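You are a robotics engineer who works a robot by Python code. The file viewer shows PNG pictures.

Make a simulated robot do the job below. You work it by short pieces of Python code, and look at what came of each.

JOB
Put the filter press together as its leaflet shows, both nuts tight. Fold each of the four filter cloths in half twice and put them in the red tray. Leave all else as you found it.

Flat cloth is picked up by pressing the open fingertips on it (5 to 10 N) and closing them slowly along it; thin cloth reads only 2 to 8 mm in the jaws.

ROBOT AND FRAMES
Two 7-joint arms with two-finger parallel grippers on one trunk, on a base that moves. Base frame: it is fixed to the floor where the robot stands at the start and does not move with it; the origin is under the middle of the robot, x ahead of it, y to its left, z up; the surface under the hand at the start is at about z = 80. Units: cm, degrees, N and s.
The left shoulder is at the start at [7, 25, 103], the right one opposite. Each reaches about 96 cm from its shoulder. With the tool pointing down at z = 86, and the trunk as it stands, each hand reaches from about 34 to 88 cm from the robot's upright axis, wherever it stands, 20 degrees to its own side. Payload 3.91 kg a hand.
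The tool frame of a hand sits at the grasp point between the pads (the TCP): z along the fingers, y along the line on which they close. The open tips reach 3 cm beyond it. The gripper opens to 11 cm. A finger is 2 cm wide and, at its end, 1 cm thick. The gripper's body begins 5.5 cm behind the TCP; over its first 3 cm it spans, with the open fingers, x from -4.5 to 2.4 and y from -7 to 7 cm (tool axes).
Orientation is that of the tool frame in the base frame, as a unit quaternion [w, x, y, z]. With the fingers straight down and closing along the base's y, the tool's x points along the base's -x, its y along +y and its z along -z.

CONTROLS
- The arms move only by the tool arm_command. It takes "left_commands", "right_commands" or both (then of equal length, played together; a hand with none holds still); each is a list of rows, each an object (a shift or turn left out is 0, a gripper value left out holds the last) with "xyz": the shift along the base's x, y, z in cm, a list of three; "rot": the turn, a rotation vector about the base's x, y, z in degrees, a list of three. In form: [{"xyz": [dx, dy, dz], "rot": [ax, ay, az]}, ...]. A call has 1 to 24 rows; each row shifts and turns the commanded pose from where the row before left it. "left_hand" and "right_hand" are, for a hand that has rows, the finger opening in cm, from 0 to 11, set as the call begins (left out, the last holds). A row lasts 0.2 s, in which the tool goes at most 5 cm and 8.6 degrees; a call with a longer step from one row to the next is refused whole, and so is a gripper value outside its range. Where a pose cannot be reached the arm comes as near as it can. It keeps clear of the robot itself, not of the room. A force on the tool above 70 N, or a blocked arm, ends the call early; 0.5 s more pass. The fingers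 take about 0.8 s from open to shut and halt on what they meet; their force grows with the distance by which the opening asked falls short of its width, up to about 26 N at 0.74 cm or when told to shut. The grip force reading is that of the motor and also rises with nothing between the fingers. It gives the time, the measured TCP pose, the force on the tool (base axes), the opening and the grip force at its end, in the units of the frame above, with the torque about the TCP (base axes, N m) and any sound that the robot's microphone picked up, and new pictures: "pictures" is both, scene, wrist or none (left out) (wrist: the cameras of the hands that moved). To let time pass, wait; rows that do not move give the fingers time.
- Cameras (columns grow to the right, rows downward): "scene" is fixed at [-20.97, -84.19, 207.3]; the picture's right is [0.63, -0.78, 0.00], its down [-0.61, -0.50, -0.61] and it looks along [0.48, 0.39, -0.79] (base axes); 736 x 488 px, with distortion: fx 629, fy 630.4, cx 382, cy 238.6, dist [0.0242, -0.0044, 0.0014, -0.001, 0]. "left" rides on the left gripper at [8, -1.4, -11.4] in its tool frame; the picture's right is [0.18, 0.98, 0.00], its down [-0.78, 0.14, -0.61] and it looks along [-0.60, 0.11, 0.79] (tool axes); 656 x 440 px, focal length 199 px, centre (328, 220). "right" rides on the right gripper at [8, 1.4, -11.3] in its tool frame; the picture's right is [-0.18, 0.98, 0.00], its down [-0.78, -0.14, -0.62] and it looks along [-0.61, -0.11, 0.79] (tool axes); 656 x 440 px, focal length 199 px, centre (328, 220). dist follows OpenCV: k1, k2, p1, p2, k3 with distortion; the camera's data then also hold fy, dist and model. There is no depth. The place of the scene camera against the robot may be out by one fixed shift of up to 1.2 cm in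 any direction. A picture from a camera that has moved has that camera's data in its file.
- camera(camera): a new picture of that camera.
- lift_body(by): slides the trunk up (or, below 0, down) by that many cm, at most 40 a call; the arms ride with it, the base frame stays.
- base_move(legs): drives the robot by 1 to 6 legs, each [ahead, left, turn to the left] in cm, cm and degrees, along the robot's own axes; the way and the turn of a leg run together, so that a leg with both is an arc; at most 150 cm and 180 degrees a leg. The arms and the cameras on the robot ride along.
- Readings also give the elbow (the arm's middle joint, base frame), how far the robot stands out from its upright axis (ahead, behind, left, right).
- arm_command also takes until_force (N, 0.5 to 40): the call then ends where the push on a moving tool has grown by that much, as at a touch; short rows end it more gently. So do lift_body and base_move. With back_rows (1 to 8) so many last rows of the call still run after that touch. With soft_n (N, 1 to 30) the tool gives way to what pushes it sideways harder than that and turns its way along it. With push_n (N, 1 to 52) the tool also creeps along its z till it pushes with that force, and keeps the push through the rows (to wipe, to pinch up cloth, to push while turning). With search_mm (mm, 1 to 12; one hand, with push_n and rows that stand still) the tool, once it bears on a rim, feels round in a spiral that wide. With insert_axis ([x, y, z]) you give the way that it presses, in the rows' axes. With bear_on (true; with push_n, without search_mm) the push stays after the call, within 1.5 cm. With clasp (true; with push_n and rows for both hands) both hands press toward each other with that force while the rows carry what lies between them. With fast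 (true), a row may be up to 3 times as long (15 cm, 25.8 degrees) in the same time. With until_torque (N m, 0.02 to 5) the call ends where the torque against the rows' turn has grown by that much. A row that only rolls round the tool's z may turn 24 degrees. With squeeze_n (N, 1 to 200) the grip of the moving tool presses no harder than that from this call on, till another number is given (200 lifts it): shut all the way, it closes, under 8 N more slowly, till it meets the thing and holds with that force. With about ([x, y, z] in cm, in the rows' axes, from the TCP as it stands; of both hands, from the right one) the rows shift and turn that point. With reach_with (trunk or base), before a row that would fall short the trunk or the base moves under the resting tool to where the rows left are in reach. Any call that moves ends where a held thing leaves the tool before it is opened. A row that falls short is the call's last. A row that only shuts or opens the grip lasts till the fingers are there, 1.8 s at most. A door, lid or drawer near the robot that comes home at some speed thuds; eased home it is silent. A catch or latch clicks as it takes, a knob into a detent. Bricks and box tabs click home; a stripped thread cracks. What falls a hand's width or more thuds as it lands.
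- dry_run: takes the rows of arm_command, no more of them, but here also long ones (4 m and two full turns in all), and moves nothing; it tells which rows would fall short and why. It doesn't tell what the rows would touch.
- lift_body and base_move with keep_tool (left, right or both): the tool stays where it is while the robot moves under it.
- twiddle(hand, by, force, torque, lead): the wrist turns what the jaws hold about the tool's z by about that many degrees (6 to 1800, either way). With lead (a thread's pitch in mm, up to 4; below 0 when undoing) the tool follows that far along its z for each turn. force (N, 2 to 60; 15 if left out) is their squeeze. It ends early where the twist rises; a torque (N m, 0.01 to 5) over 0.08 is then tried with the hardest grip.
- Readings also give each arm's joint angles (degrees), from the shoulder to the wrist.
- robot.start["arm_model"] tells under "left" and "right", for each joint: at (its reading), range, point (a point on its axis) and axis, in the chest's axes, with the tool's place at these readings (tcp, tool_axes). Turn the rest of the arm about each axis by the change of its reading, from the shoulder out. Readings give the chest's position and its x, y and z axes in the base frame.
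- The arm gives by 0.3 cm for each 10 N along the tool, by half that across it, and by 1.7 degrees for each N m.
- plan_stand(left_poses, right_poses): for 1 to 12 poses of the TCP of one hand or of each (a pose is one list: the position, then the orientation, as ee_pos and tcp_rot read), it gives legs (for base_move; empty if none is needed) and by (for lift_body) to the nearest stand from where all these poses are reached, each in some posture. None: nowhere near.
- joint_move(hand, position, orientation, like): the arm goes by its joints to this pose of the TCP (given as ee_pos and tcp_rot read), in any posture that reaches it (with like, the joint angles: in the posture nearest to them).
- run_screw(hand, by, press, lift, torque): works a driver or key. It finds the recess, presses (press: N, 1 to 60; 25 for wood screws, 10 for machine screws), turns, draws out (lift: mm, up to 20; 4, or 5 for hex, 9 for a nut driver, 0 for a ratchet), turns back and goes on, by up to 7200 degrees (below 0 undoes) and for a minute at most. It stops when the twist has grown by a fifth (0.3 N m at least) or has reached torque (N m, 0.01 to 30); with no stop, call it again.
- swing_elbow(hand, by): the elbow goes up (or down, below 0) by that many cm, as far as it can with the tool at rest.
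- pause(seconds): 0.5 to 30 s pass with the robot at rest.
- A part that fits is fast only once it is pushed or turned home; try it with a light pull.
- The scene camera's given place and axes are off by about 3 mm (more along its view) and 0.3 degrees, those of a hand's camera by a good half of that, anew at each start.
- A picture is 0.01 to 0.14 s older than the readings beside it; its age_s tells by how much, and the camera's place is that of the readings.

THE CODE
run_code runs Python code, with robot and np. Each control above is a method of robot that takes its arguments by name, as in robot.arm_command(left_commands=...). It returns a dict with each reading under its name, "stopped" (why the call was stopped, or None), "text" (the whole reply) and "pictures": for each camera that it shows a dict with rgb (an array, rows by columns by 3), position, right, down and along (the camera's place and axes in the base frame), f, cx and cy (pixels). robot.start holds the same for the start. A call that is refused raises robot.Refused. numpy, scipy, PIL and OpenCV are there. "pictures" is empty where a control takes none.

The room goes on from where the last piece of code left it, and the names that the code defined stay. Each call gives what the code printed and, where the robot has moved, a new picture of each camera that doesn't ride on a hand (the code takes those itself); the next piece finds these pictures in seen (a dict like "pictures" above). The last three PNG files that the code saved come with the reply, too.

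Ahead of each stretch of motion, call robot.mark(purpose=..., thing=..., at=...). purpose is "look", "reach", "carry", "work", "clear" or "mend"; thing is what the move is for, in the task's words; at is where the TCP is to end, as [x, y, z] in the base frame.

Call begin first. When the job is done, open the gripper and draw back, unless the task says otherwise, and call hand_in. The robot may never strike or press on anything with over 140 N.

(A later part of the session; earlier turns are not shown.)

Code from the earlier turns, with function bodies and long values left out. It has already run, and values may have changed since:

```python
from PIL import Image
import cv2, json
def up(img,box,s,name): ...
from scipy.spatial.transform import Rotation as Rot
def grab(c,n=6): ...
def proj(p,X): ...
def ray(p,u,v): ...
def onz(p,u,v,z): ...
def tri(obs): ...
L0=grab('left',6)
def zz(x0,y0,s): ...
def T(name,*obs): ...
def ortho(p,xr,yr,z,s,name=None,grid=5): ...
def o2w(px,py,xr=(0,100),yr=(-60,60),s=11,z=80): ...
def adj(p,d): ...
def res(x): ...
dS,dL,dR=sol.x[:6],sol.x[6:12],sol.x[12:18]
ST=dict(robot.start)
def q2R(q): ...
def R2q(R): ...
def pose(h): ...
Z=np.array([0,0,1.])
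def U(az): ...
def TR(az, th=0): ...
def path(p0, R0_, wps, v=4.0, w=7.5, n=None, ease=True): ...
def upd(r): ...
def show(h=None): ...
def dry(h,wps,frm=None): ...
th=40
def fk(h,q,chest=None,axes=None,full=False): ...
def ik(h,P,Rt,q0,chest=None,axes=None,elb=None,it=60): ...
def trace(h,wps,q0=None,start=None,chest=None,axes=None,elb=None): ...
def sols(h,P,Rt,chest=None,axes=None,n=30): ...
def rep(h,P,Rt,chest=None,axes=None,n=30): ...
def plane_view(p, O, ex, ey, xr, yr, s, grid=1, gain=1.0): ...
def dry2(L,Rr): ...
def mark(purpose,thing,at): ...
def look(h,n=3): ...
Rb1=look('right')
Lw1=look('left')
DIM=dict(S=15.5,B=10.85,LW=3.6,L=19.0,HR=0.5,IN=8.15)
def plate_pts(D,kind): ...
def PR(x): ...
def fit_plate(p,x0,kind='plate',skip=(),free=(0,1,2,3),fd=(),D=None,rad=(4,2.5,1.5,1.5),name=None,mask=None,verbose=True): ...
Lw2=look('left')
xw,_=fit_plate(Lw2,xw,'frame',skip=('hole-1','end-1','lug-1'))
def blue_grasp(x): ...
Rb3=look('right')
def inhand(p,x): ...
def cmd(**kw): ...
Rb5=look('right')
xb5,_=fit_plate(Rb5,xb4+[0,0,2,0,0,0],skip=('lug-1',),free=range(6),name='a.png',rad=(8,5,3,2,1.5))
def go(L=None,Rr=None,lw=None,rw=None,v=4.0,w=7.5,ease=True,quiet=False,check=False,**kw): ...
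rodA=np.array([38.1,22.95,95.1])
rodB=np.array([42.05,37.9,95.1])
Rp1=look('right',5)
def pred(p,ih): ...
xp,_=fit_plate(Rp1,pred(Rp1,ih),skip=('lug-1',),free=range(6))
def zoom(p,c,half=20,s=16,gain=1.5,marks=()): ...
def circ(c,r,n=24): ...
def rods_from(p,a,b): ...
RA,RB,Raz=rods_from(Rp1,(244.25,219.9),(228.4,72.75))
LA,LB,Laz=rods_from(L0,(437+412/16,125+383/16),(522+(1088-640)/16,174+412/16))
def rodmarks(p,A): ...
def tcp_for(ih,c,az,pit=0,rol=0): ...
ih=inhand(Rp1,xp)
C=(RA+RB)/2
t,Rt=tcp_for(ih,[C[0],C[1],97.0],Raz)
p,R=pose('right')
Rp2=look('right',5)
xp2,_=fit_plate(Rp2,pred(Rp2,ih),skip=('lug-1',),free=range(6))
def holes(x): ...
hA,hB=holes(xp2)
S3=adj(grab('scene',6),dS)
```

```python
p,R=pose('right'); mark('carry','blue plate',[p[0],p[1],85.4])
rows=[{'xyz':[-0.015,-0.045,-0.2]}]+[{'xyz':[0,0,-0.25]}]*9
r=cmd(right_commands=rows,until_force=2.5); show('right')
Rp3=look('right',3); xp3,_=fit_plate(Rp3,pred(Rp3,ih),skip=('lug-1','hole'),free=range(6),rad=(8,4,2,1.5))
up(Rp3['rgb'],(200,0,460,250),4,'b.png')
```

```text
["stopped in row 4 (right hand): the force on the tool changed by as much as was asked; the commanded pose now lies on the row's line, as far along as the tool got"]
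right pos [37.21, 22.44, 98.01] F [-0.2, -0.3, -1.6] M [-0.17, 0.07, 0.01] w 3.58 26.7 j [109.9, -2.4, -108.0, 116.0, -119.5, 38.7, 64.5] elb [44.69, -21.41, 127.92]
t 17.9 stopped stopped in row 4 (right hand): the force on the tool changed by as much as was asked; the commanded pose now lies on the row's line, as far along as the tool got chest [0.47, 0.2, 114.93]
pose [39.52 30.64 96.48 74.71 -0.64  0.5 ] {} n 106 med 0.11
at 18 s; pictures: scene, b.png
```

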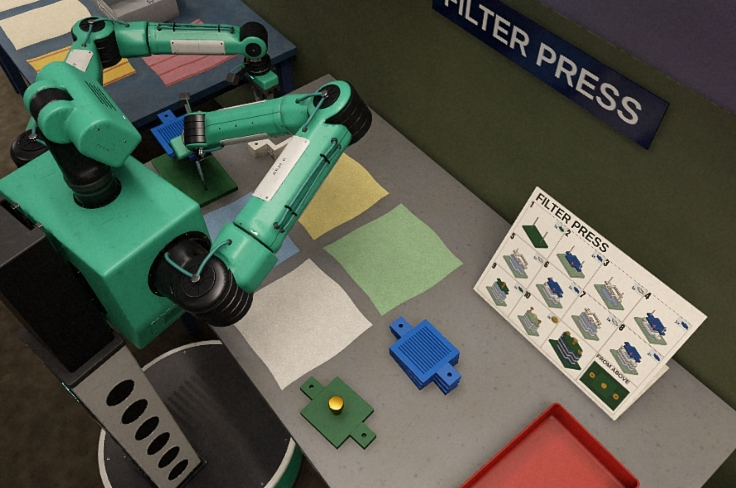

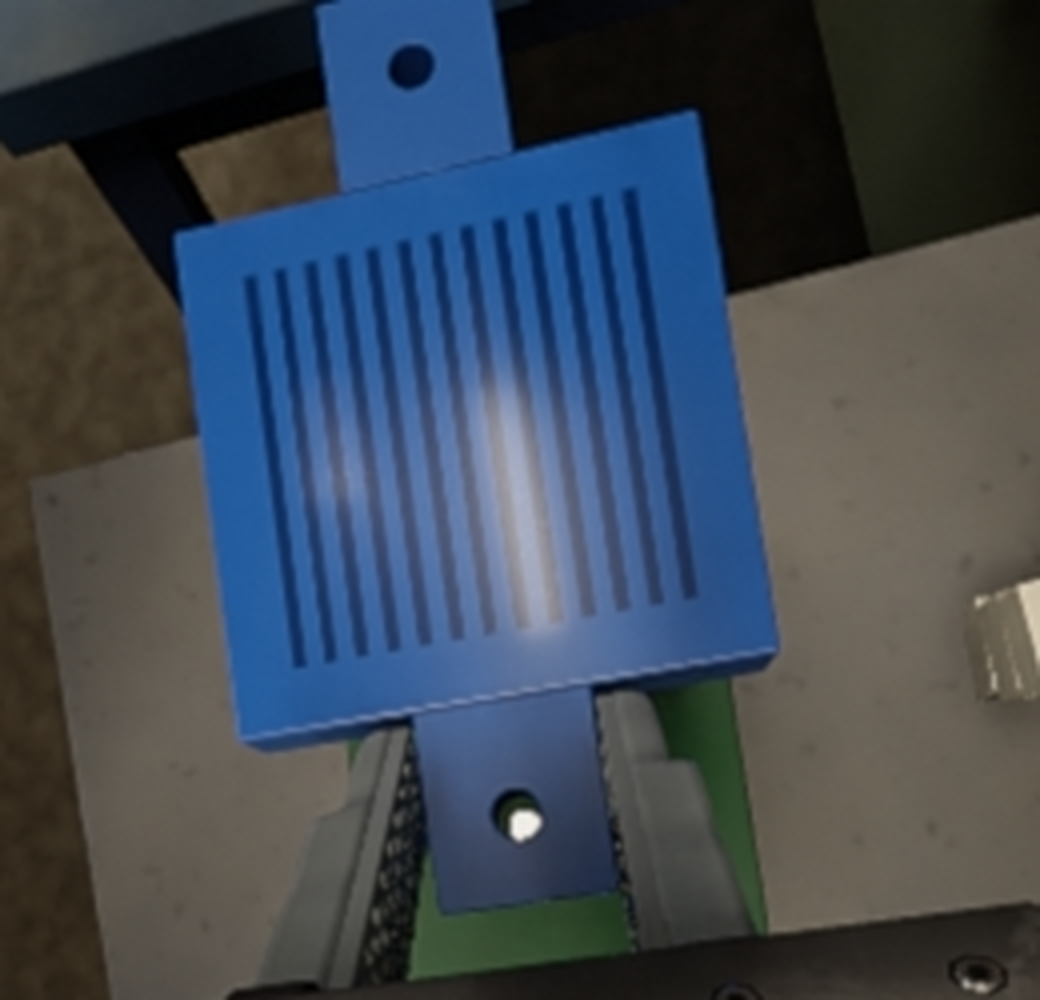

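```python
hA,hB=holes(xp3); print(hA-RA,hB-RB)
Image.fromarray(zoom(Rp3,proj(Rp3,hA),12,26,gain=1,marks=[proj(Rp3,circ(RA,0.32)),proj(Rp3,circ(hA-1.38*Z,0.47))])).save('a.png')
r=cmd(right_commands=[{'xyz':[0,0,-0.1]}]*3,until_force=6); show('right')
```

```text
[ 0.008 -0.06   1.317] [-0.034 -0.05   1.491]
right pos [37.19, 22.43, 97.63] F [-0.5, -1.9, -1.2] M [-0.2, 0.06, 0.0] w 3.58 26.9 j [109.4, -2.6, -108.2, 116.0, -120.3, 39.0, 64.7] elb [44.8, -21.3, 127.59]
t 18.9 stopped None chest [0.47, 0.16, 114.93]
at 19 s; pictures: scene, a.png
```

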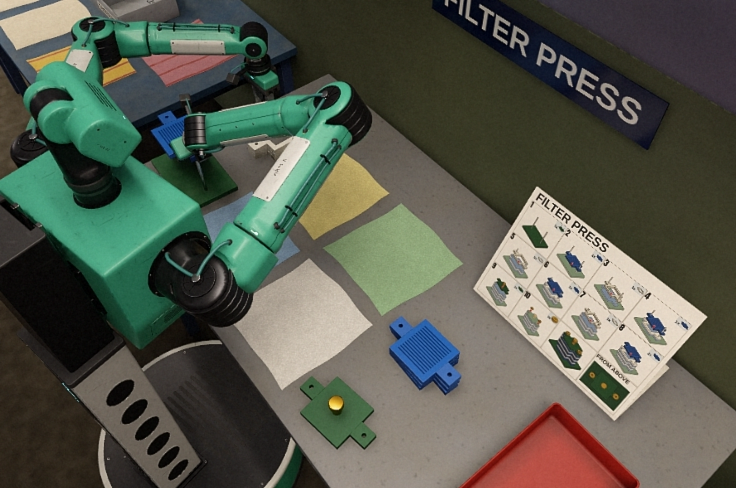

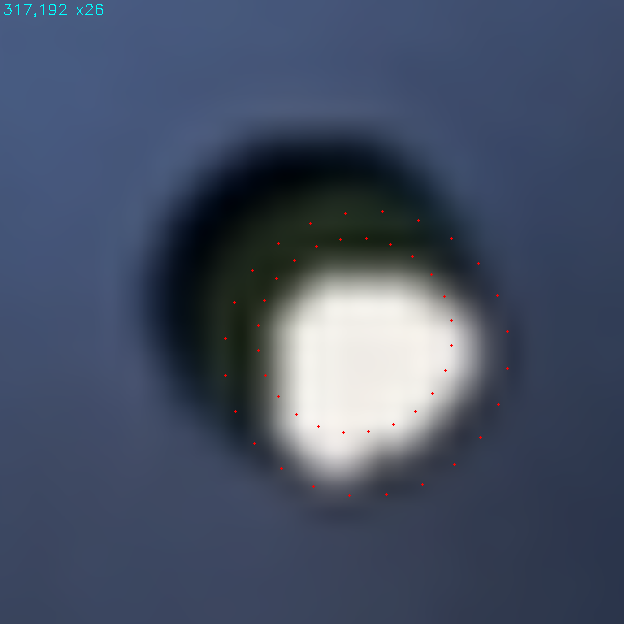

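```python
rows=[{'xyz':[-0.02,-0.06,-0.3]}]+[{'xyz':[0,0,-0.5]}]*23
r=cmd(right_commands=rows,until_force=6); show('right')
Rp4=look('right',3); xp4,_=fit_plate(Rp4,pred(Rp4,ih),skip=('lug-1','hole'),free=range(6),rad=(8,4,2,1.5))
up(Rp4['rgb'],(0,0,656,440),2,'b.png')
```

```text
right pos [37.16, 22.35, 85.86] F [0.3, -0.3, -1.7] M [-0.18, 0.05, -0.01] w 3.58 26.0 j [94.0, -4.4, -115.8, 112.0, -138.9, 40.9, 69.4] elb [46.7, -20.08, 116.8]
t 24.0 stopped None chest [0.51, 0.17, 114.86]
pose [39.46 30.56 84.31 74.58 -0.41  0.18] {} n 106 med 0.1
at 24 s; pictures: scene, b.png
```

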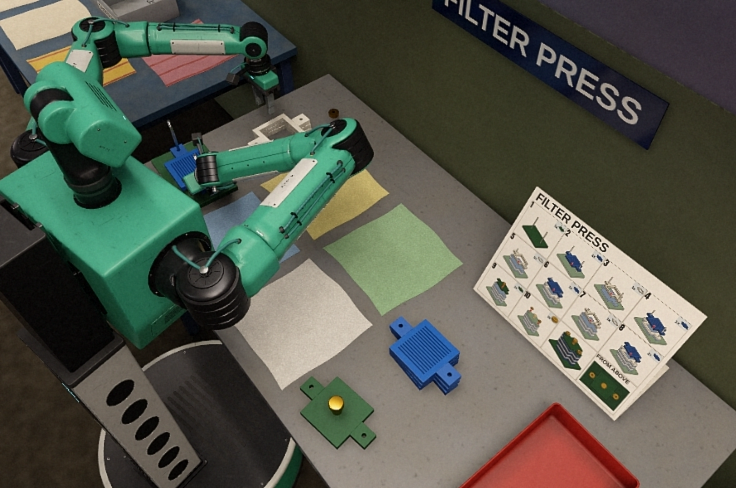

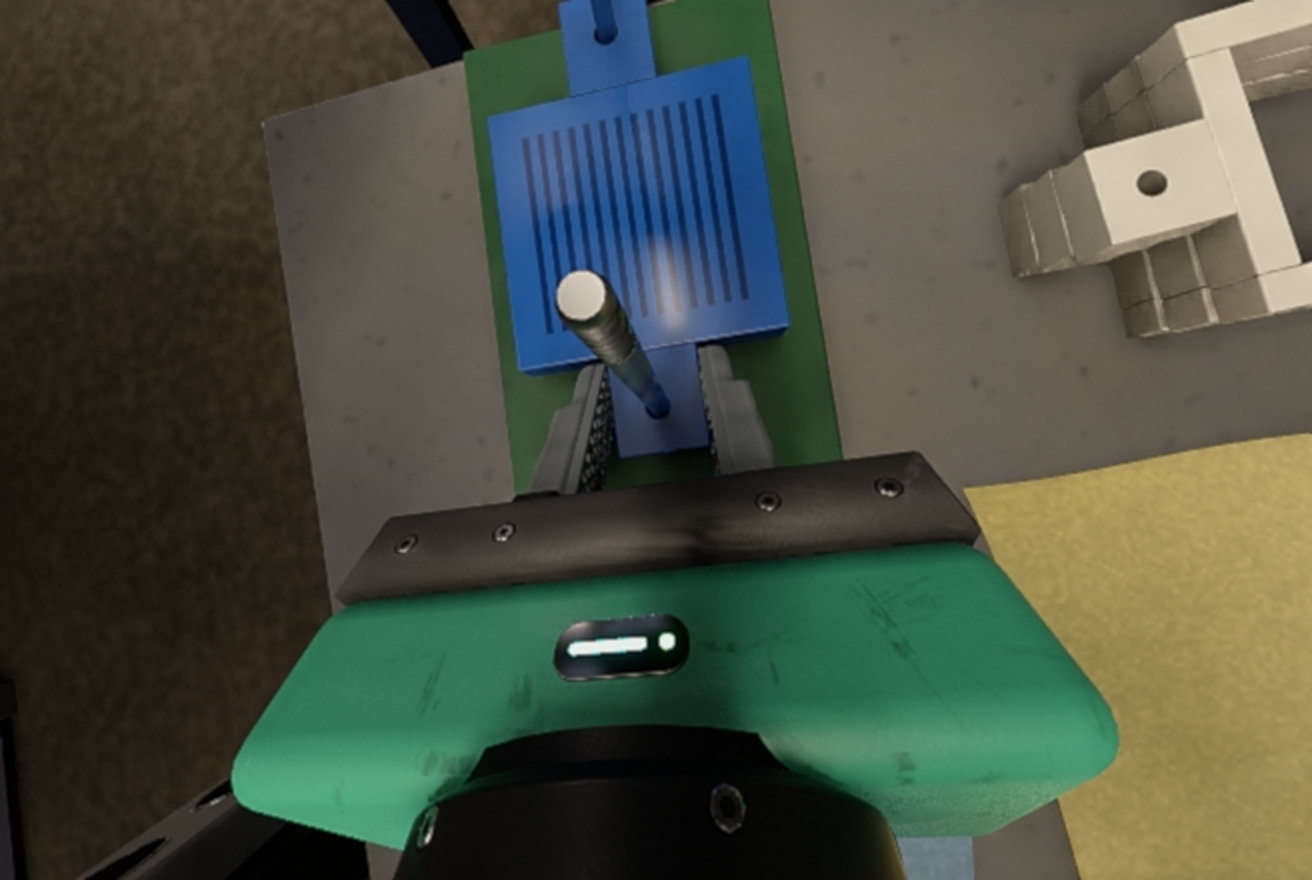

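```python
r=cmd(right_commands=[{'xyz':[0,0,-0.2]}]*6,until_force=3); show('right')
Rp5=look('right',2); xp5,_=fit_plate(Rp5,pred(Rp5,ih),skip=('lug-1','hole'),free=range(6))
def frame_grasp(x):
    return x[:3]+U(x[3]-90)*(DIM['B']+DIM['IN'])/4+Z*1.72, TR(x[3])
def blue_hover(k): return np.array([34.65,-59.95,92.5-1.4*k]),TR(81.5,th)
if r['stopped']:
    p,R=pose('right'); mark('clear','blue plate',p-8*R[:,2])
    cmd(right_commands=[{},{}],right_hand=6.0)
    g,Rg=frame_grasp(xw); hb=blue_hover(1)
    r=go(Rr=[(p-4*R[:,2],None),(p-11*R[:,2]+[1,-2,0],None)],v=3,ease=False,quiet=True)
    mark('reach','blue plate and white frame',hb[0])
    r=go(L=[(g,Rg)],Rr=[([42,-12,98],TR(78,th)),([36,-50,97],None),hb],v=4.2,check=True)
    Lw3=look('left'); xw3,_=fit_plate(Lw3,xw,'frame',skip=('hole-1','end-1','lug-1'),name='a.png'); print(frame_grasp(xw3)[0]-pose('left')[0])
    Rb=look('right'); xb,_=fit_plate(Rb,[35.9,-51.5,84.7,81.5,0,0],rad=(8,5,3,2,1.5),name='b.png')
```

```text
["stopped in row 6 (right hand): the force on the tool changed by as much as was asked; the commanded pose now lies on the row's line, as far along as the tool got"]
right pos [37.19, 22.43, 85.04] F [0.5, -0.1, 0.5] M [-0.14, 0.12, -0.02] w 3.58 26.1 j [92.8, -4.5, -116.3, 111.4, -140.0, 40.7, 69.4] elb [46.69, -20.12, 115.99]
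t 25.8 stopped stopped in row 6 (right hand): the force on the tool changed by as much as was asked; the commanded pose now lies on the row's line, as far along as the tool got chest [0.49, 0.16, 114.84]
pose [39.47 30.62 83.48 74.59 -0.44  0.3 ] {} n 106 med 0.1
left pos [66.19, 26.61, 86.39] F [0.2, -0.1, 0.1] M [0.0, 0.04, 0.01] w 4.48 0.1 j [85.9, 41.9, -97.6, 84.7, 87.8, -79.2, 34.2] elb [37.99, 50.21, 112.39]
t 33.0 stopped None chest [0.3, -0.11, 114.86]
right pos [34.61, -60.0, 91.06] F [0.0, -0.3, 0.4] M [0.0, 0.02, 0.0] w 5.98 0.0 j [119.0, 110.6, -121.4, 96.7, -60.3, 89.2, -93.8] elb [-3.41, -63.11, 108.01]
t 33.0 stopped None chest [0.3, -0.11, 114.86]
pose [ 65.53  22.05  84.47 170.77   0.     0.  ] {} n 182 med 0.1
[ 0.1    0.132 -0.202]
pose [ 35.92 -51.41  84.81  79.48   0.     0.  ] {} n 173 med 0.2
at 33 s; pictures: scene, a.png, b.png
```

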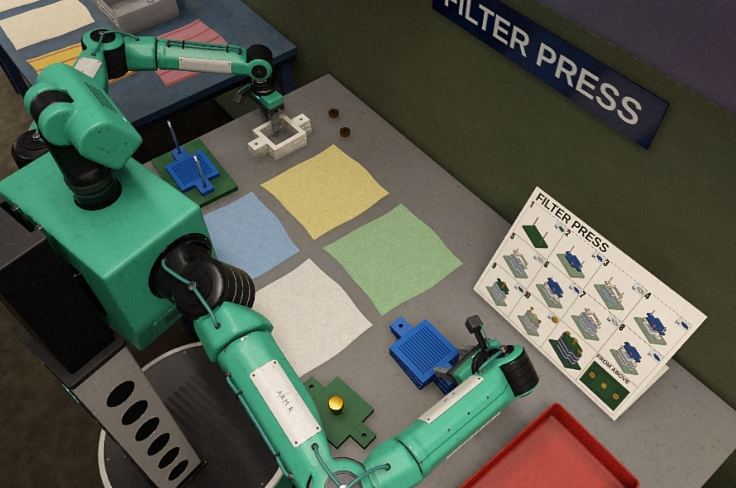

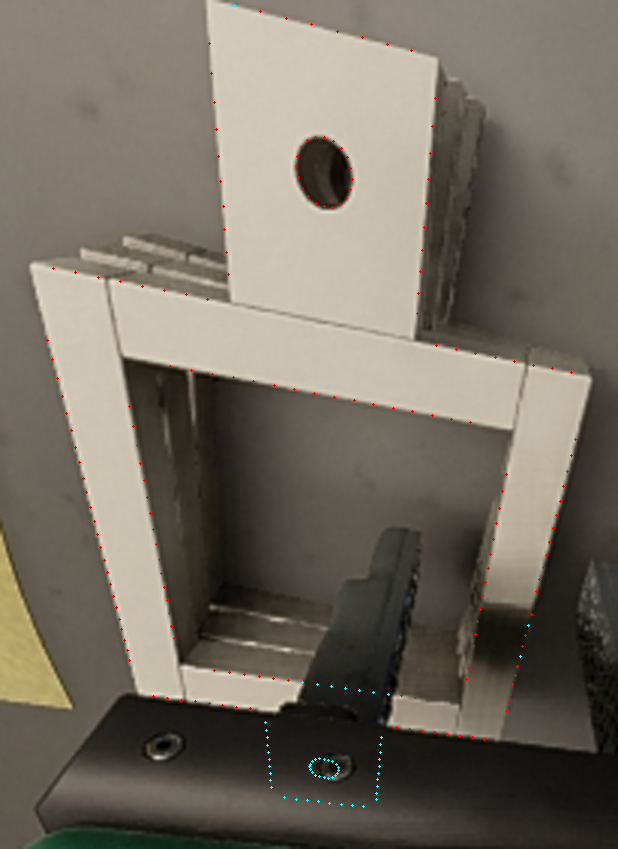

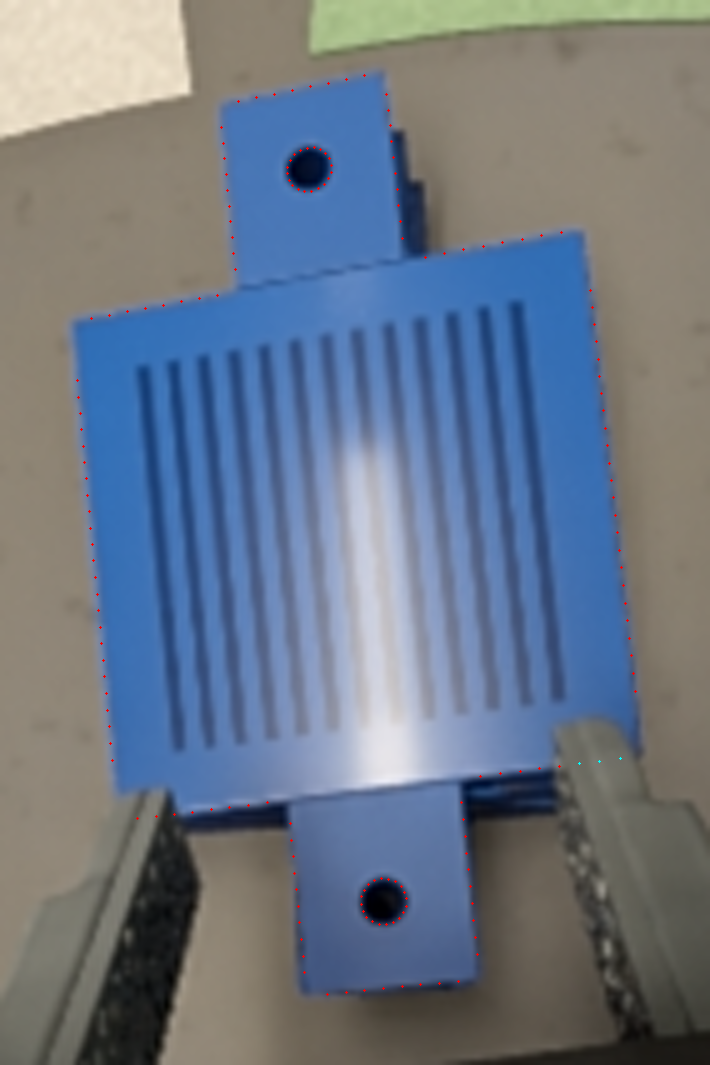

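```python
d=frame_grasp(xw3)[0]-pose('left')[0]
mark('reach','white frame',frame_grasp(xw3)[0])
r=cmd(left_commands=[{'xyz':[float(a) for a in d]},{},{},{}],left_hand=0); show('left')
p,R=pose('left'); mark('carry','white frame',p+2.5*Z)
g,Rg=blue_grasp(xb); g=g+[0.1,-0.05,-0.15]
r=go(L=[(p+2.5*Z,None)],Rr=[(g,Rg)],v=2.5)
FS=('hole-1','end-1','lug-1','sh-1')
Lw4=look('left'); xw4,_=fit_plate(Lw4,xw3+[0,0,2.5,0,0,0],'frame',skip=FS,free=range(6),rad=(6,4,2,1.5),name='a.png'); ihL=inhand(Lw4,xw4)
Rb=look('right'); xb,_=fit_plate(Rb,xb,skip=('lug-1',)); print(blue_grasp(xb)[0]-pose('right')[0])
def cam_at(p,t,R):
    q=dict(p); M=R@p['R'].T; q['position']=t+M@(p['position']-p['tcp'])
    for a in('right','down','along'): q[a]=M@p[a]
    return q
CL=(LA+LB)/2; im=cv2.resize(Lw4['rgb'],None,fx=2,fy=2)
for i,(dd,du,hh) in enumerate([(9,0,3.5),(10,1,3.5),(2,-2,5),(11,0,4.5)]):
    t,Rt=tcp_for(ihL,CL+dd*U(Laz-90)+du*U(Laz)+hh*Z,Laz); q=cam_at(Lw4,t,Rt)
    for X in(LA,LB):
        uv=proj(q,X)*2; cv2.circle(im,(int(uv[0]),int(uv[1])),6,(255,0,0),2); cv2.putText(im,str(i),(int(uv[0])+8,int(uv[1])+10),0,0.7,(255,0,0),2); print(i,t,uv/2)
Image.fromarray(im).save('b.png')
```

```text
left pos [66.31, 26.7, 86.22] F [0.3, -0.8, 1.8] M [-0.02, -0.12, -0.04] w 1.34 25.7 j [85.7, 41.8, -97.6, 84.3, 87.8, -79.2, 33.8] elb [38.12, 50.18, 112.3]
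t 34.1 stopped None chest [0.28, -0.14, 114.86]
left pos [66.32, 26.74, 88.63] F [0.3, 0.1, -1.0] M [0.04, 0.03, 0.0] w 1.34 25.9 j [87.4, 42.2, -96.5, 85.1, 88.6, -81.5, 34.0] elb [37.91, 50.4, 113.3]
t 35.1 stopped None chest [0.32, -0.13, 114.92]
right pos [34.46, -59.85, 86.29] F [0.0, 0.1, 0.5] M [-0.05, 0.03, 0.0] w 5.98 0.0 j [119.0, 110.7, -128.4, 95.6, -60.7, 82.4, -96.8] elb [-3.5, -63.0, 107.71]
t 35.1 stopped None chest [0.32, -0.13, 114.92]
pose [ 65.58  22.03  86.89 170.84  -0.09  -0.23] {} n 159 med 0.14
pose [ 35.93 -51.5   84.73  79.43   0.     0.  ] {} n 146 med 0.19
[-0.094 -0.058  0.094]
0 [ 53.461  26.69  100.748] [189.365 222.016]
0 [ 53.461  26.69  100.748] [126.307  23.184]
1 [ 54.678  27.411 100.748] [181.935 227.735]
1 [ 54.678  27.411 100.748] [115.785  41.206]
2 [ 46.184  26.486 102.248] [259.312 208.653]
2 [ 46.184  26.486 102.248] [251.843  11.34 ]
3 [ 55.399  26.194 101.748] [175.148 213.785]
3 [ 55.399  26.194 101.748] [104.291  17.883]
at 35 s; pictures: scene, a.png, b.png
```

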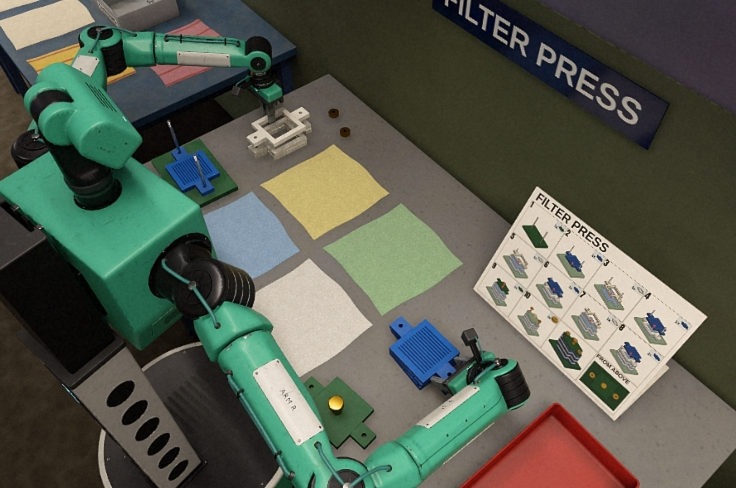

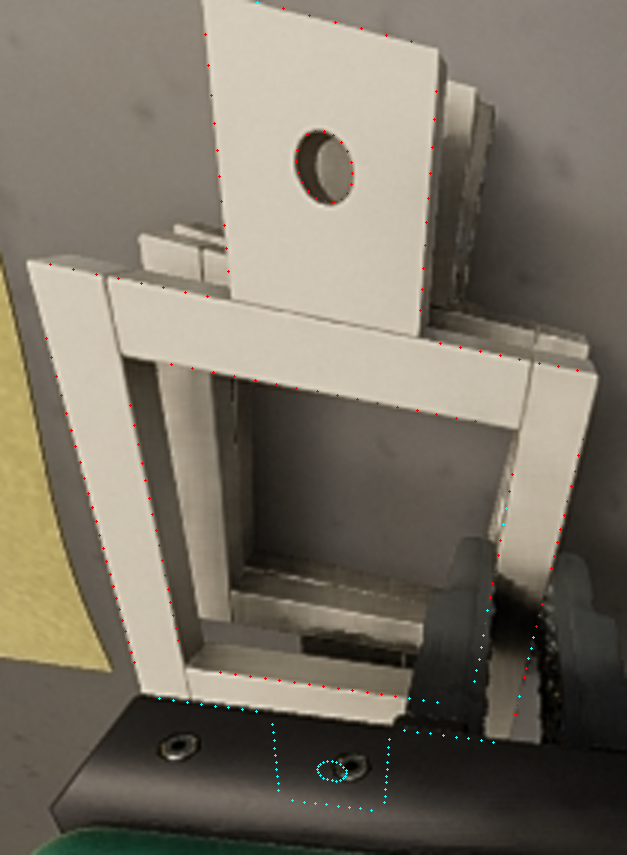

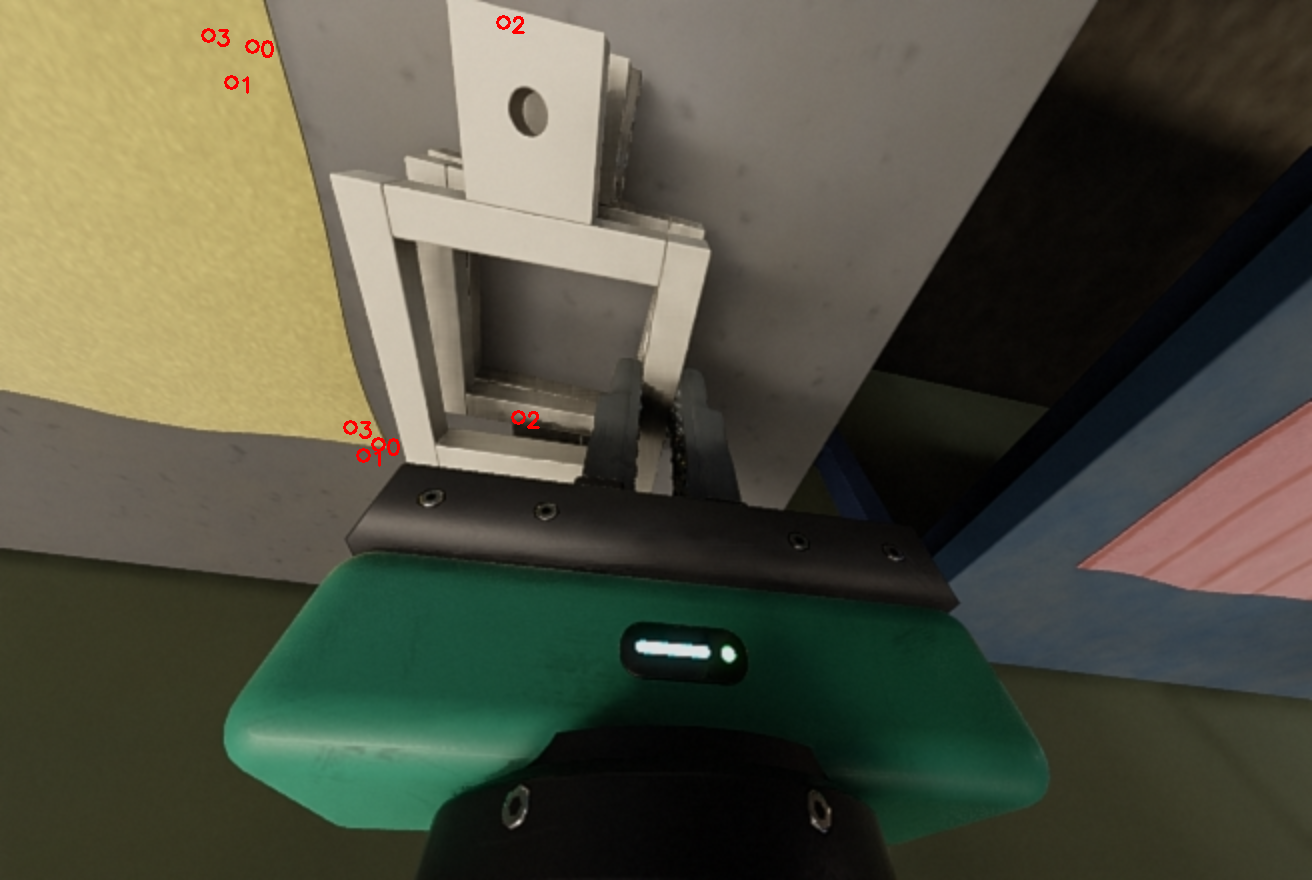

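```python
t,Rt=tcp_for(ihL,CL+9*U(Laz-90)+3.3*Z,Laz); mark('carry','white frame',t)
p,R=pose('left')
r=go(L=[([63,26.7,96],TR(135)),(t,Rt)],Rr=[(pose('right')[0]+[-0.09,-0.05,0.0],None)],rw=0,check=True)
Lp1=look('left',5); xl1,_=fit_plate(Lp1,pred(Lp1,ihL),'frame',skip=FS,free=range(6),name='c.png'); print(pred(Lp1,ihL))
up(Lp1['rgb'],(0,0,656,440),2,'b.png')
Image.fromarray(np.hstack([zoom(Lp1,proj(Lp1,LA),marks=rodmarks(Lp1,LA)),zoom(Lp1,proj(Lp1,LB),marks=rodmarks(Lp1,LB))])).save('a.png')
```

```text
left pos [53.5, 26.62, 100.65] F [0.2, 0.1, -1.1] M [-0.02, -0.02, 0.0] w 1.34 26.0 j [97.8, 55.0, -92.1, 111.8, 96.0, -92.2, -47.7] elb [31.38, 56.59, 118.12]
t 38.2 stopped None chest [0.28, -0.12, 114.79]
right pos [34.33, -59.8, 86.27] F [-0.4, 0.2, 0.2] M [-0.15, 0.01, -0.02] w 3.58 26.0 j [118.6, 110.7, -127.9, 95.8, -60.7, 82.5, -96.5] elb [-3.5, -63.0, 107.71]
t 38.2 stopped None chest [0.28, -0.12, 114.79]
pose [48.9  27.69 98.9  75.44  0.27 -0.01] {} n 165 med 0.18
[48.873 27.798 98.929 75.36   0.097  0.027]
at 38 s; pictures: scene, c.png, b.png, a.png
```

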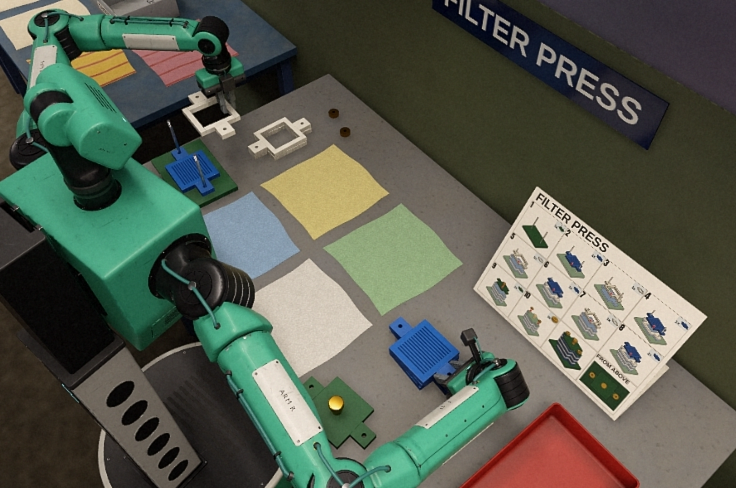

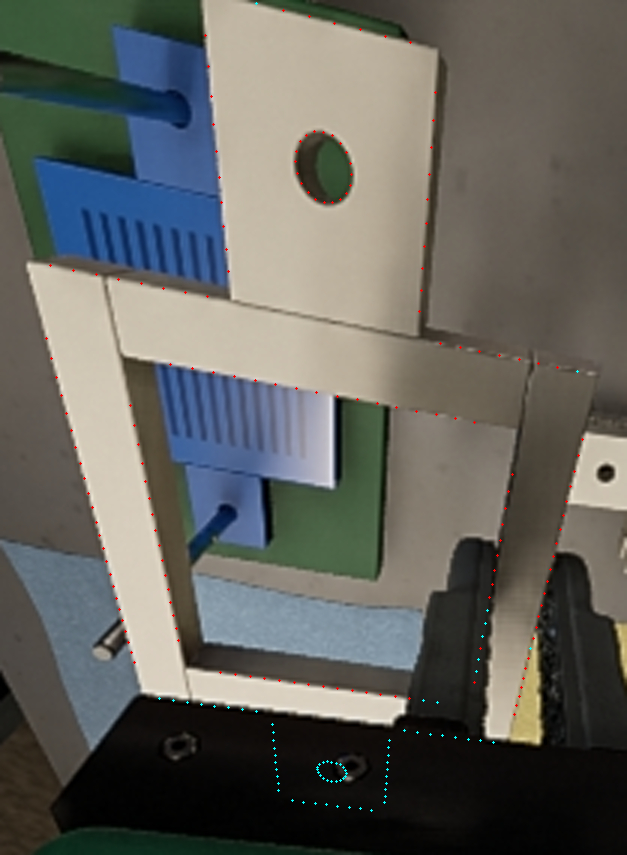

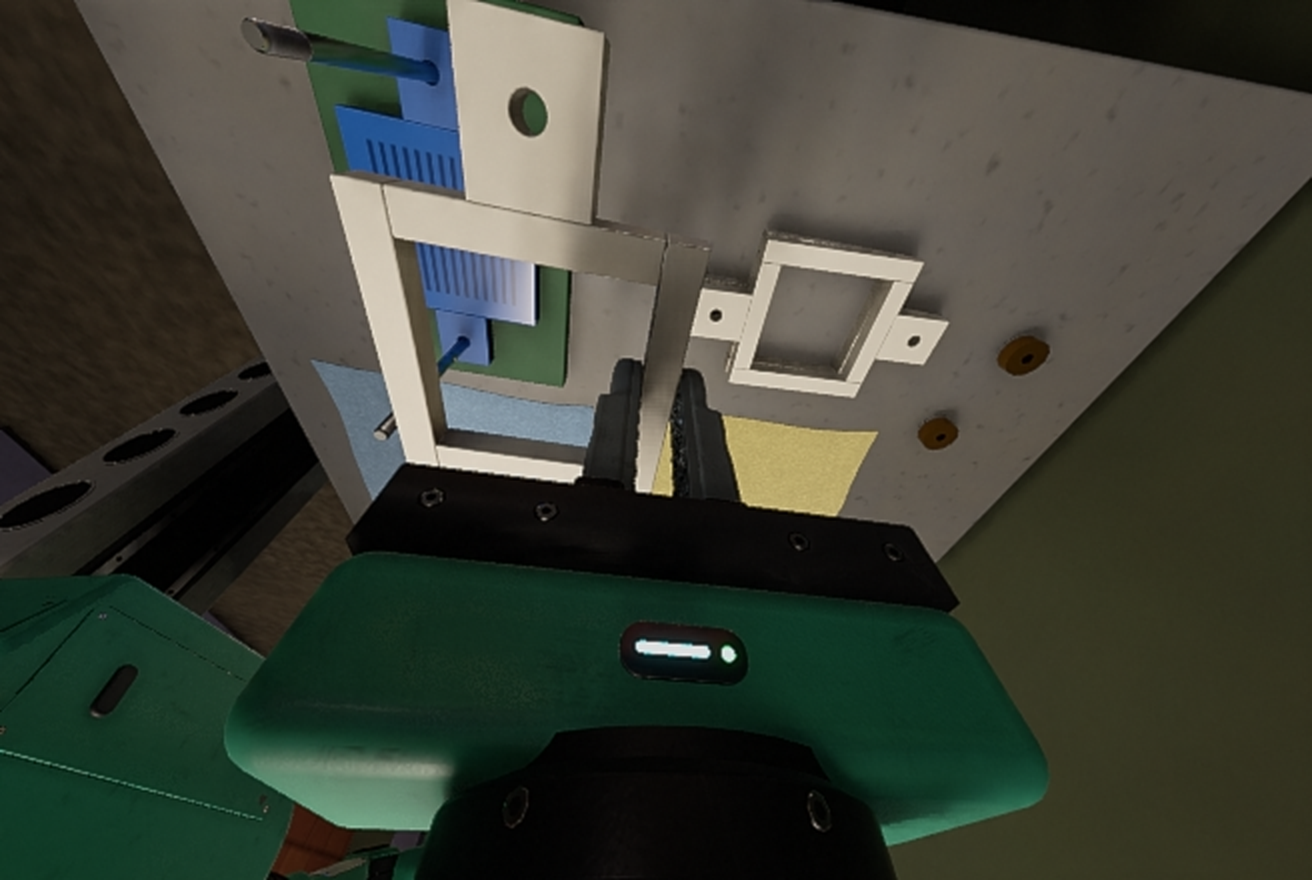

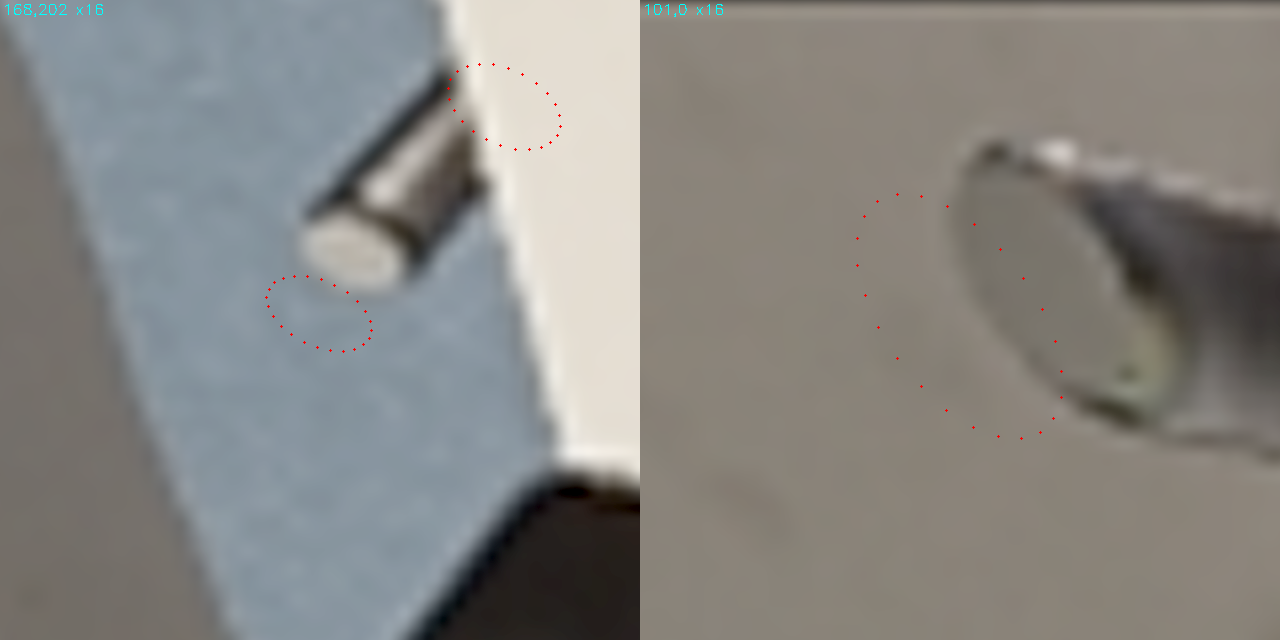

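```python
LA,LB,Laz=rods_from(Lp1,(190.2,217.8),(127.1,17.25))
def rodmarks(p,A): return [proj(p,circ(A,0.32)),proj(p,circ(A-2.2*Z,0.39)),proj(p,circ(A-11.55*Z,0.47))]
Image.fromarray(np.vstack([np.hstack([zoom(Lp1,proj(Lp1,X),15,16,marks=rodmarks(Lp1,X)),zoom(Lp1,proj(Lp1,X-11.5*Z),15,16,marks=rodmarks(Lp1,X))]) for X in (LA,LB)])).save('a.png')
for fr in [(0,1,2,3),range(6)]:
    x,_=fit_plate(Lp1,pred(Lp1,ihL),'frame',skip=FS,free=fr); print(holes(x))
    x,_=fit_plate(Lp1,pred(Lp1,ihL),'frame',skip=FS+('inx+1','iny+1'),free=fr); print(holes(x))
x,_=fit_plate(Lp1,pred(Lp1,ihL),'frame',skip=FS,free=range(6),fd=('IN','L','LW','HR','B'))
```

```text
[38.278 22.733 95.086] [42.155 37.74  95.086] 75.51309250093166
pose [48.9  27.69 98.89 75.39  0.1   0.03] {} n 165 med 0.19
(array([46.949, 20.188, 98.906]), array([50.859, 35.186, 98.879]))
pose [48.9  27.68 98.9  75.37  0.1   0.03] {} n 133 med 0.2
(array([46.945, 20.185, 98.912]), array([50.858, 35.183, 98.886]))
pose [48.9  27.69 98.9  75.44  0.27 -0.01] {} n 165 med 0.18
(array([46.955, 20.188, 98.932]), array([50.853, 35.189, 98.86 ]))
pose [48.88 27.68 98.92 75.18 -0.11 -0.48] {} n 132 med 0.19
(array([46.899, 20.191, 98.901]), array([50.865, 35.175, 98.931]))
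pose [48.9  27.67 98.86 75.53  0.4   0.  ] {'IN': 8.169, 'L': 19.084, 'LW': 3.569, 'HR': 0.488, 'B': 10.918} n 164 med 0.11
at 38 s; pictures: a.png
```

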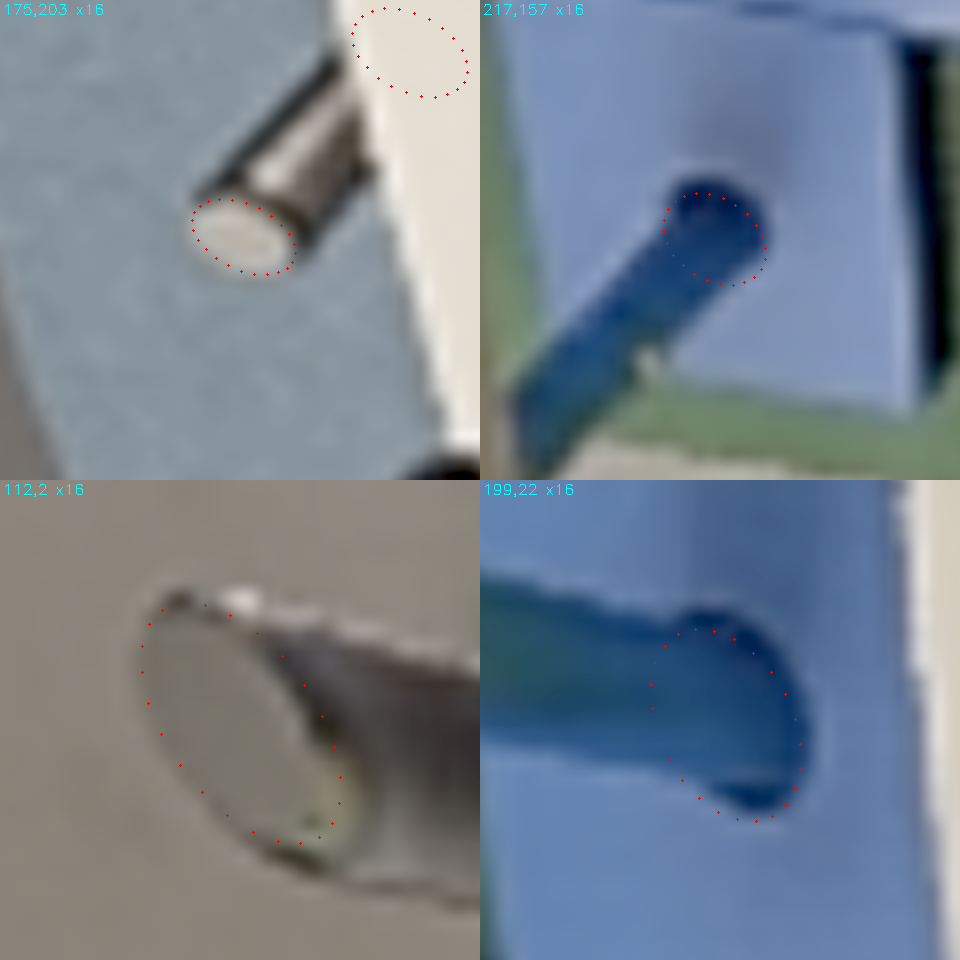

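```python
r=robot.camera(camera='left'); print(r.keys()); print(r.get('left_ee_pos'),r.get('left_tcp_rot'),ST['left_ee_pos'],ST['left_tcp_rot'])
for p in (Lw1,Lw2,Lw3,Lw4,Lp1): print(p['R'].T@(p['position']-p['tcp']),p['R'].T@p['along'],p['R'].T@p['right'])
for p in (Rb1,Rb3,Rb5,Rp1,Rp2,Rp3): print(p['R'].T@(p['position']-p['tcp']),p['R'].T@p['along'],p['R'].T@p['right'])
ihL=inhand(Lp1,xl1); CL=(LA+LB)/2
t,Rt=tcp_for(ihL,[CL[0],CL[1],96.95],Laz); mark('carry','white frame',t)
p,R=pose('left')
r=go(L=[(t+0.7*Z+(p-t)*[0.25,0.25,0],None),(t,Rt)],v=2.5)
Lp2=look('left',5); xl2,_=fit_plate(Lp2,pred(Lp2,ihL),'frame',skip=FS,free=range(6))
hA,hB=holes(xl2); print(hA-LA,hB-LB)
S3=adj(grab('scene',6),dS)
Image.fromarray(np.hstack([zoom(Lp2,proj(Lp2,hB),20,16,gain=1.3,marks=[proj(Lp2,circ(LB,0.32)),proj(Lp2,circ(hB-1.38*Z,0.48))]),zoom(S3,proj(S3,CL),40,8)])).save('a.png')
up(Lp2['rgb'],(0,0,656,440),2,'b.png')
```

```text
dict_keys(['stopped', 'text', 'taken', 'pictures'])
None None [53.5, 26.62, 100.65] [0.0, 0.791, 0.612, -0.002]
[  7.922  -1.512 -11.376] [-0.605  0.109  0.789] [ 0.178  0.984 -0.   ]
[  7.943  -1.511 -11.372] [-0.606  0.109  0.788] [0.178 0.984 0.001]
[  7.927  -1.532 -11.384] [-0.605  0.109  0.789] [ 0.177  0.984 -0.   ]
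[  7.933  -1.485 -11.402] [-0.605  0.109  0.789] [0.177 0.984 0.   ]
[  7.883  -1.4   -11.352] [-0.607  0.108  0.788] [0.178 0.984 0.003]
[  8.01    1.512 -11.395] [-0.606 -0.111  0.788] [-0.179  0.984  0.001]
[  8.02    1.507 -11.348] [-0.606 -0.11   0.787] [-0.179  0.984 -0.   ]
[  7.996   1.504 -11.4  ] [-0.605 -0.11   0.789] [-0.178  0.984  0.001]
[  8.008   1.511 -11.395] [-0.605 -0.111  0.789] [-0.179  0.984  0.001]
[  8.045   1.516 -11.362] [-0.606 -0.109  0.788] [-0.178  0.984 -0.   ]
[  8.029   1.512 -11.36 ] [-0.606 -0.111  0.788] [-0.179  0.984  0.001]
left pos [44.74, 29.17, 98.68] F [0.1, -0.1, -1.1] M [-0.01, -0.02, 0.01] w 1.34 26.1 j [95.8, 65.8, -91.6, 127.1, 94.3, -91.9, -43.1] elb [25.1, 60.7, 116.6]
t 39.6 stopped None chest [0.25, -0.11, 114.79]
pose [40.15 30.24 96.94 75.61 -0.11  0.27] {} n 164 med 0.2
[-0.055 -0.     1.838] [-0.08   0.006  1.867]
at 40 s; pictures: scene, a.png, b.png
```

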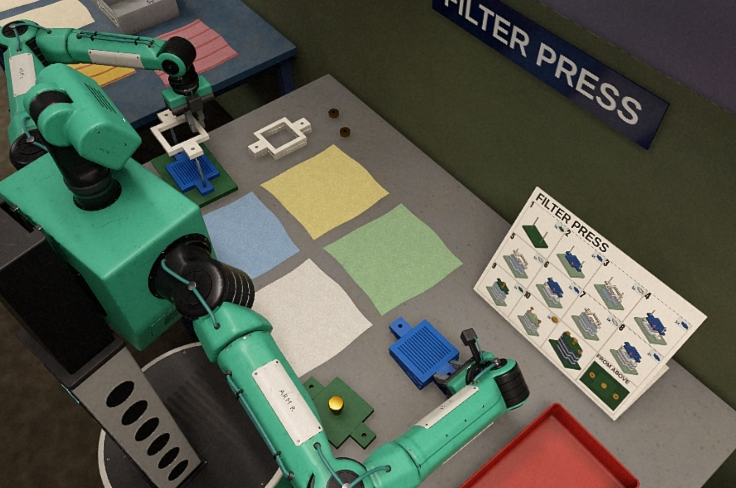

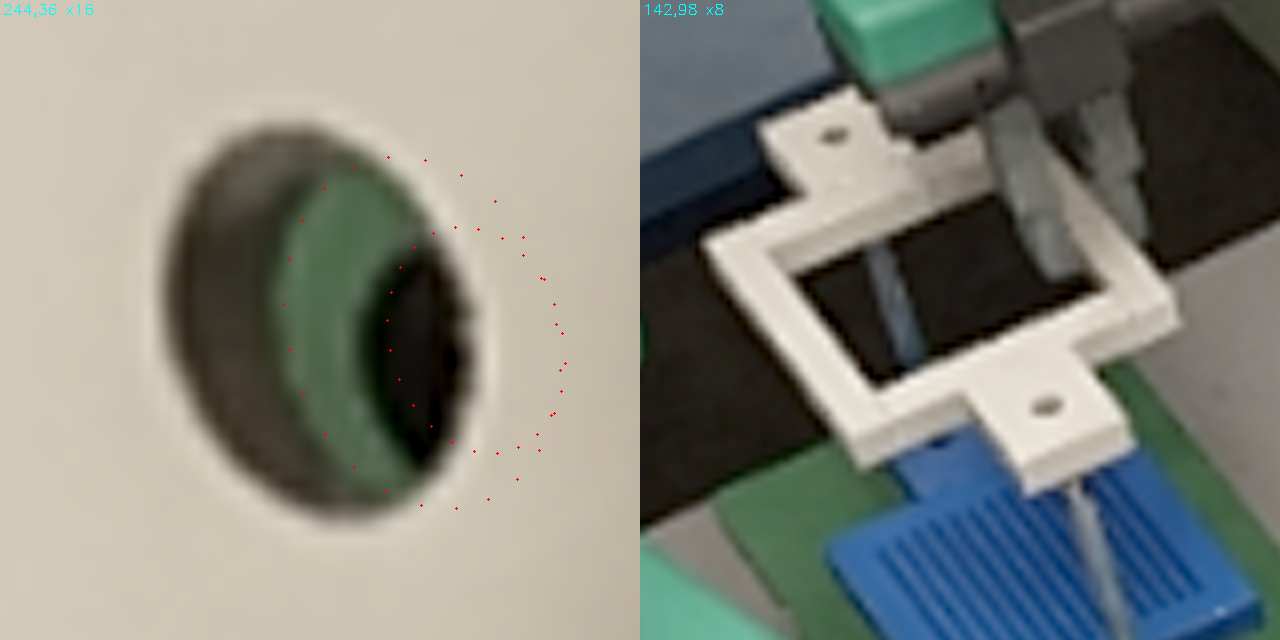

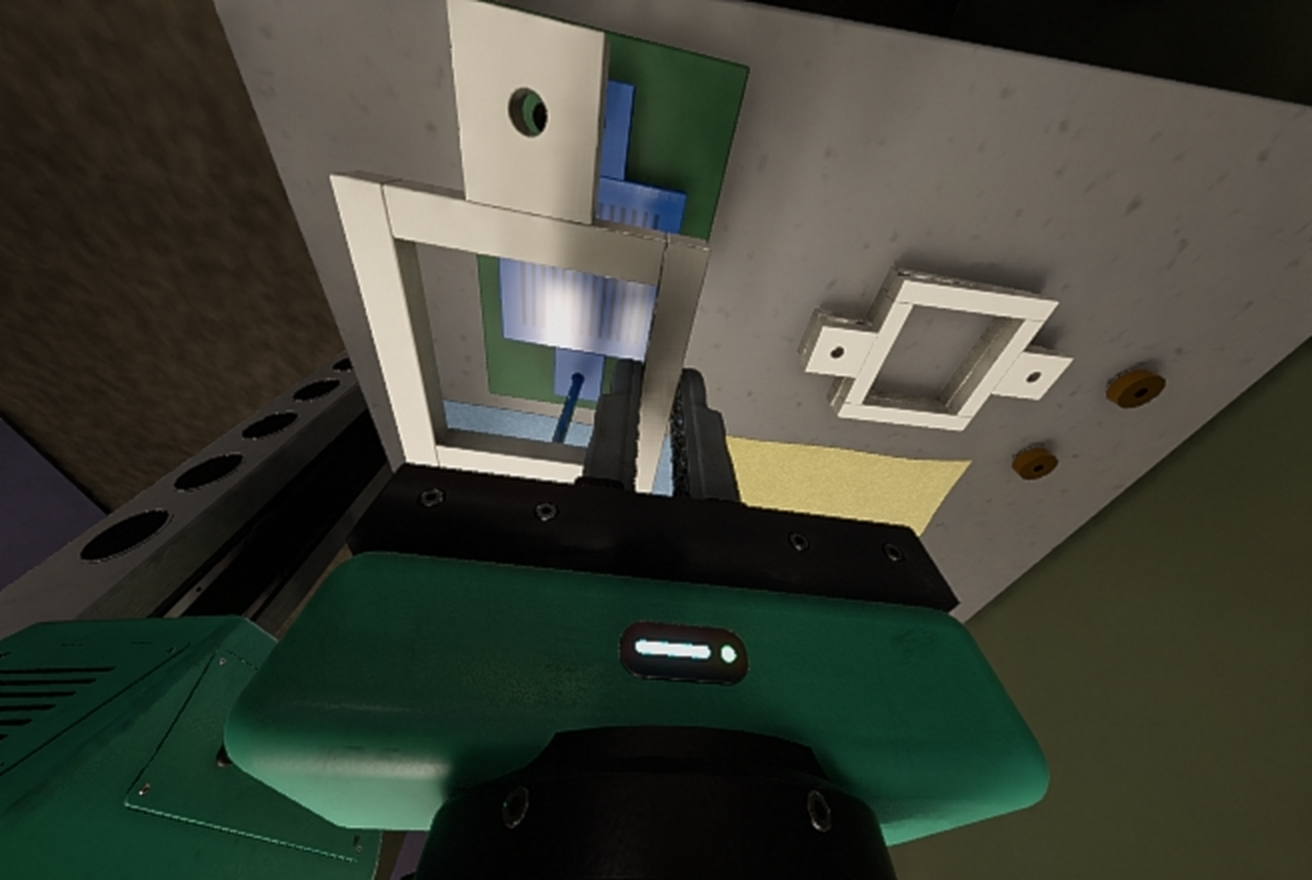

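```python
p,R=pose('left'); mark('carry','white frame',[p[0],p[1],86.6])
rows=[{'xyz':[0.045,0,-0.2]}]+[{'xyz':[0,0,-0.15]}]*6
r=cmd(left_commands=rows,until_force=5); show('left')
Lp3=look('left',3); xl3,_=fit_plate(Lp3,pred(Lp3,ihL),'frame',skip=FS,free=range(6),rad=(6,4,2,1.5))
hA,hB=holes(xl3); print(hA-LA,hB-LB)
Image.fromarray(zoom(Lp3,proj(Lp3,hB),20,16,gain=1.3,marks=[proj(Lp3,circ(LB,0.32)),proj(Lp3,circ(hB-1.38*Z,0.48))])).save('a.png')
```

```text
left pos [44.84, 29.19, 97.6] F [0.2, 0.1, -0.8] M [-0.05, 0.0, 0.0] w 1.34 25.8 j [94.6, 65.9, -92.1, 127.1, 93.0, -90.9, -43.2] elb [25.11, 60.71, 116.18]
t 41.3 stopped None chest [0.25, -0.1, 114.79]
pose [40.23 30.27 95.88 75.63 -0.08  0.26] {} n 164 med 0.18
[0.027 0.034 0.789] [-0.003  0.042  0.809]
at 41 s; pictures: scene, a.png
```

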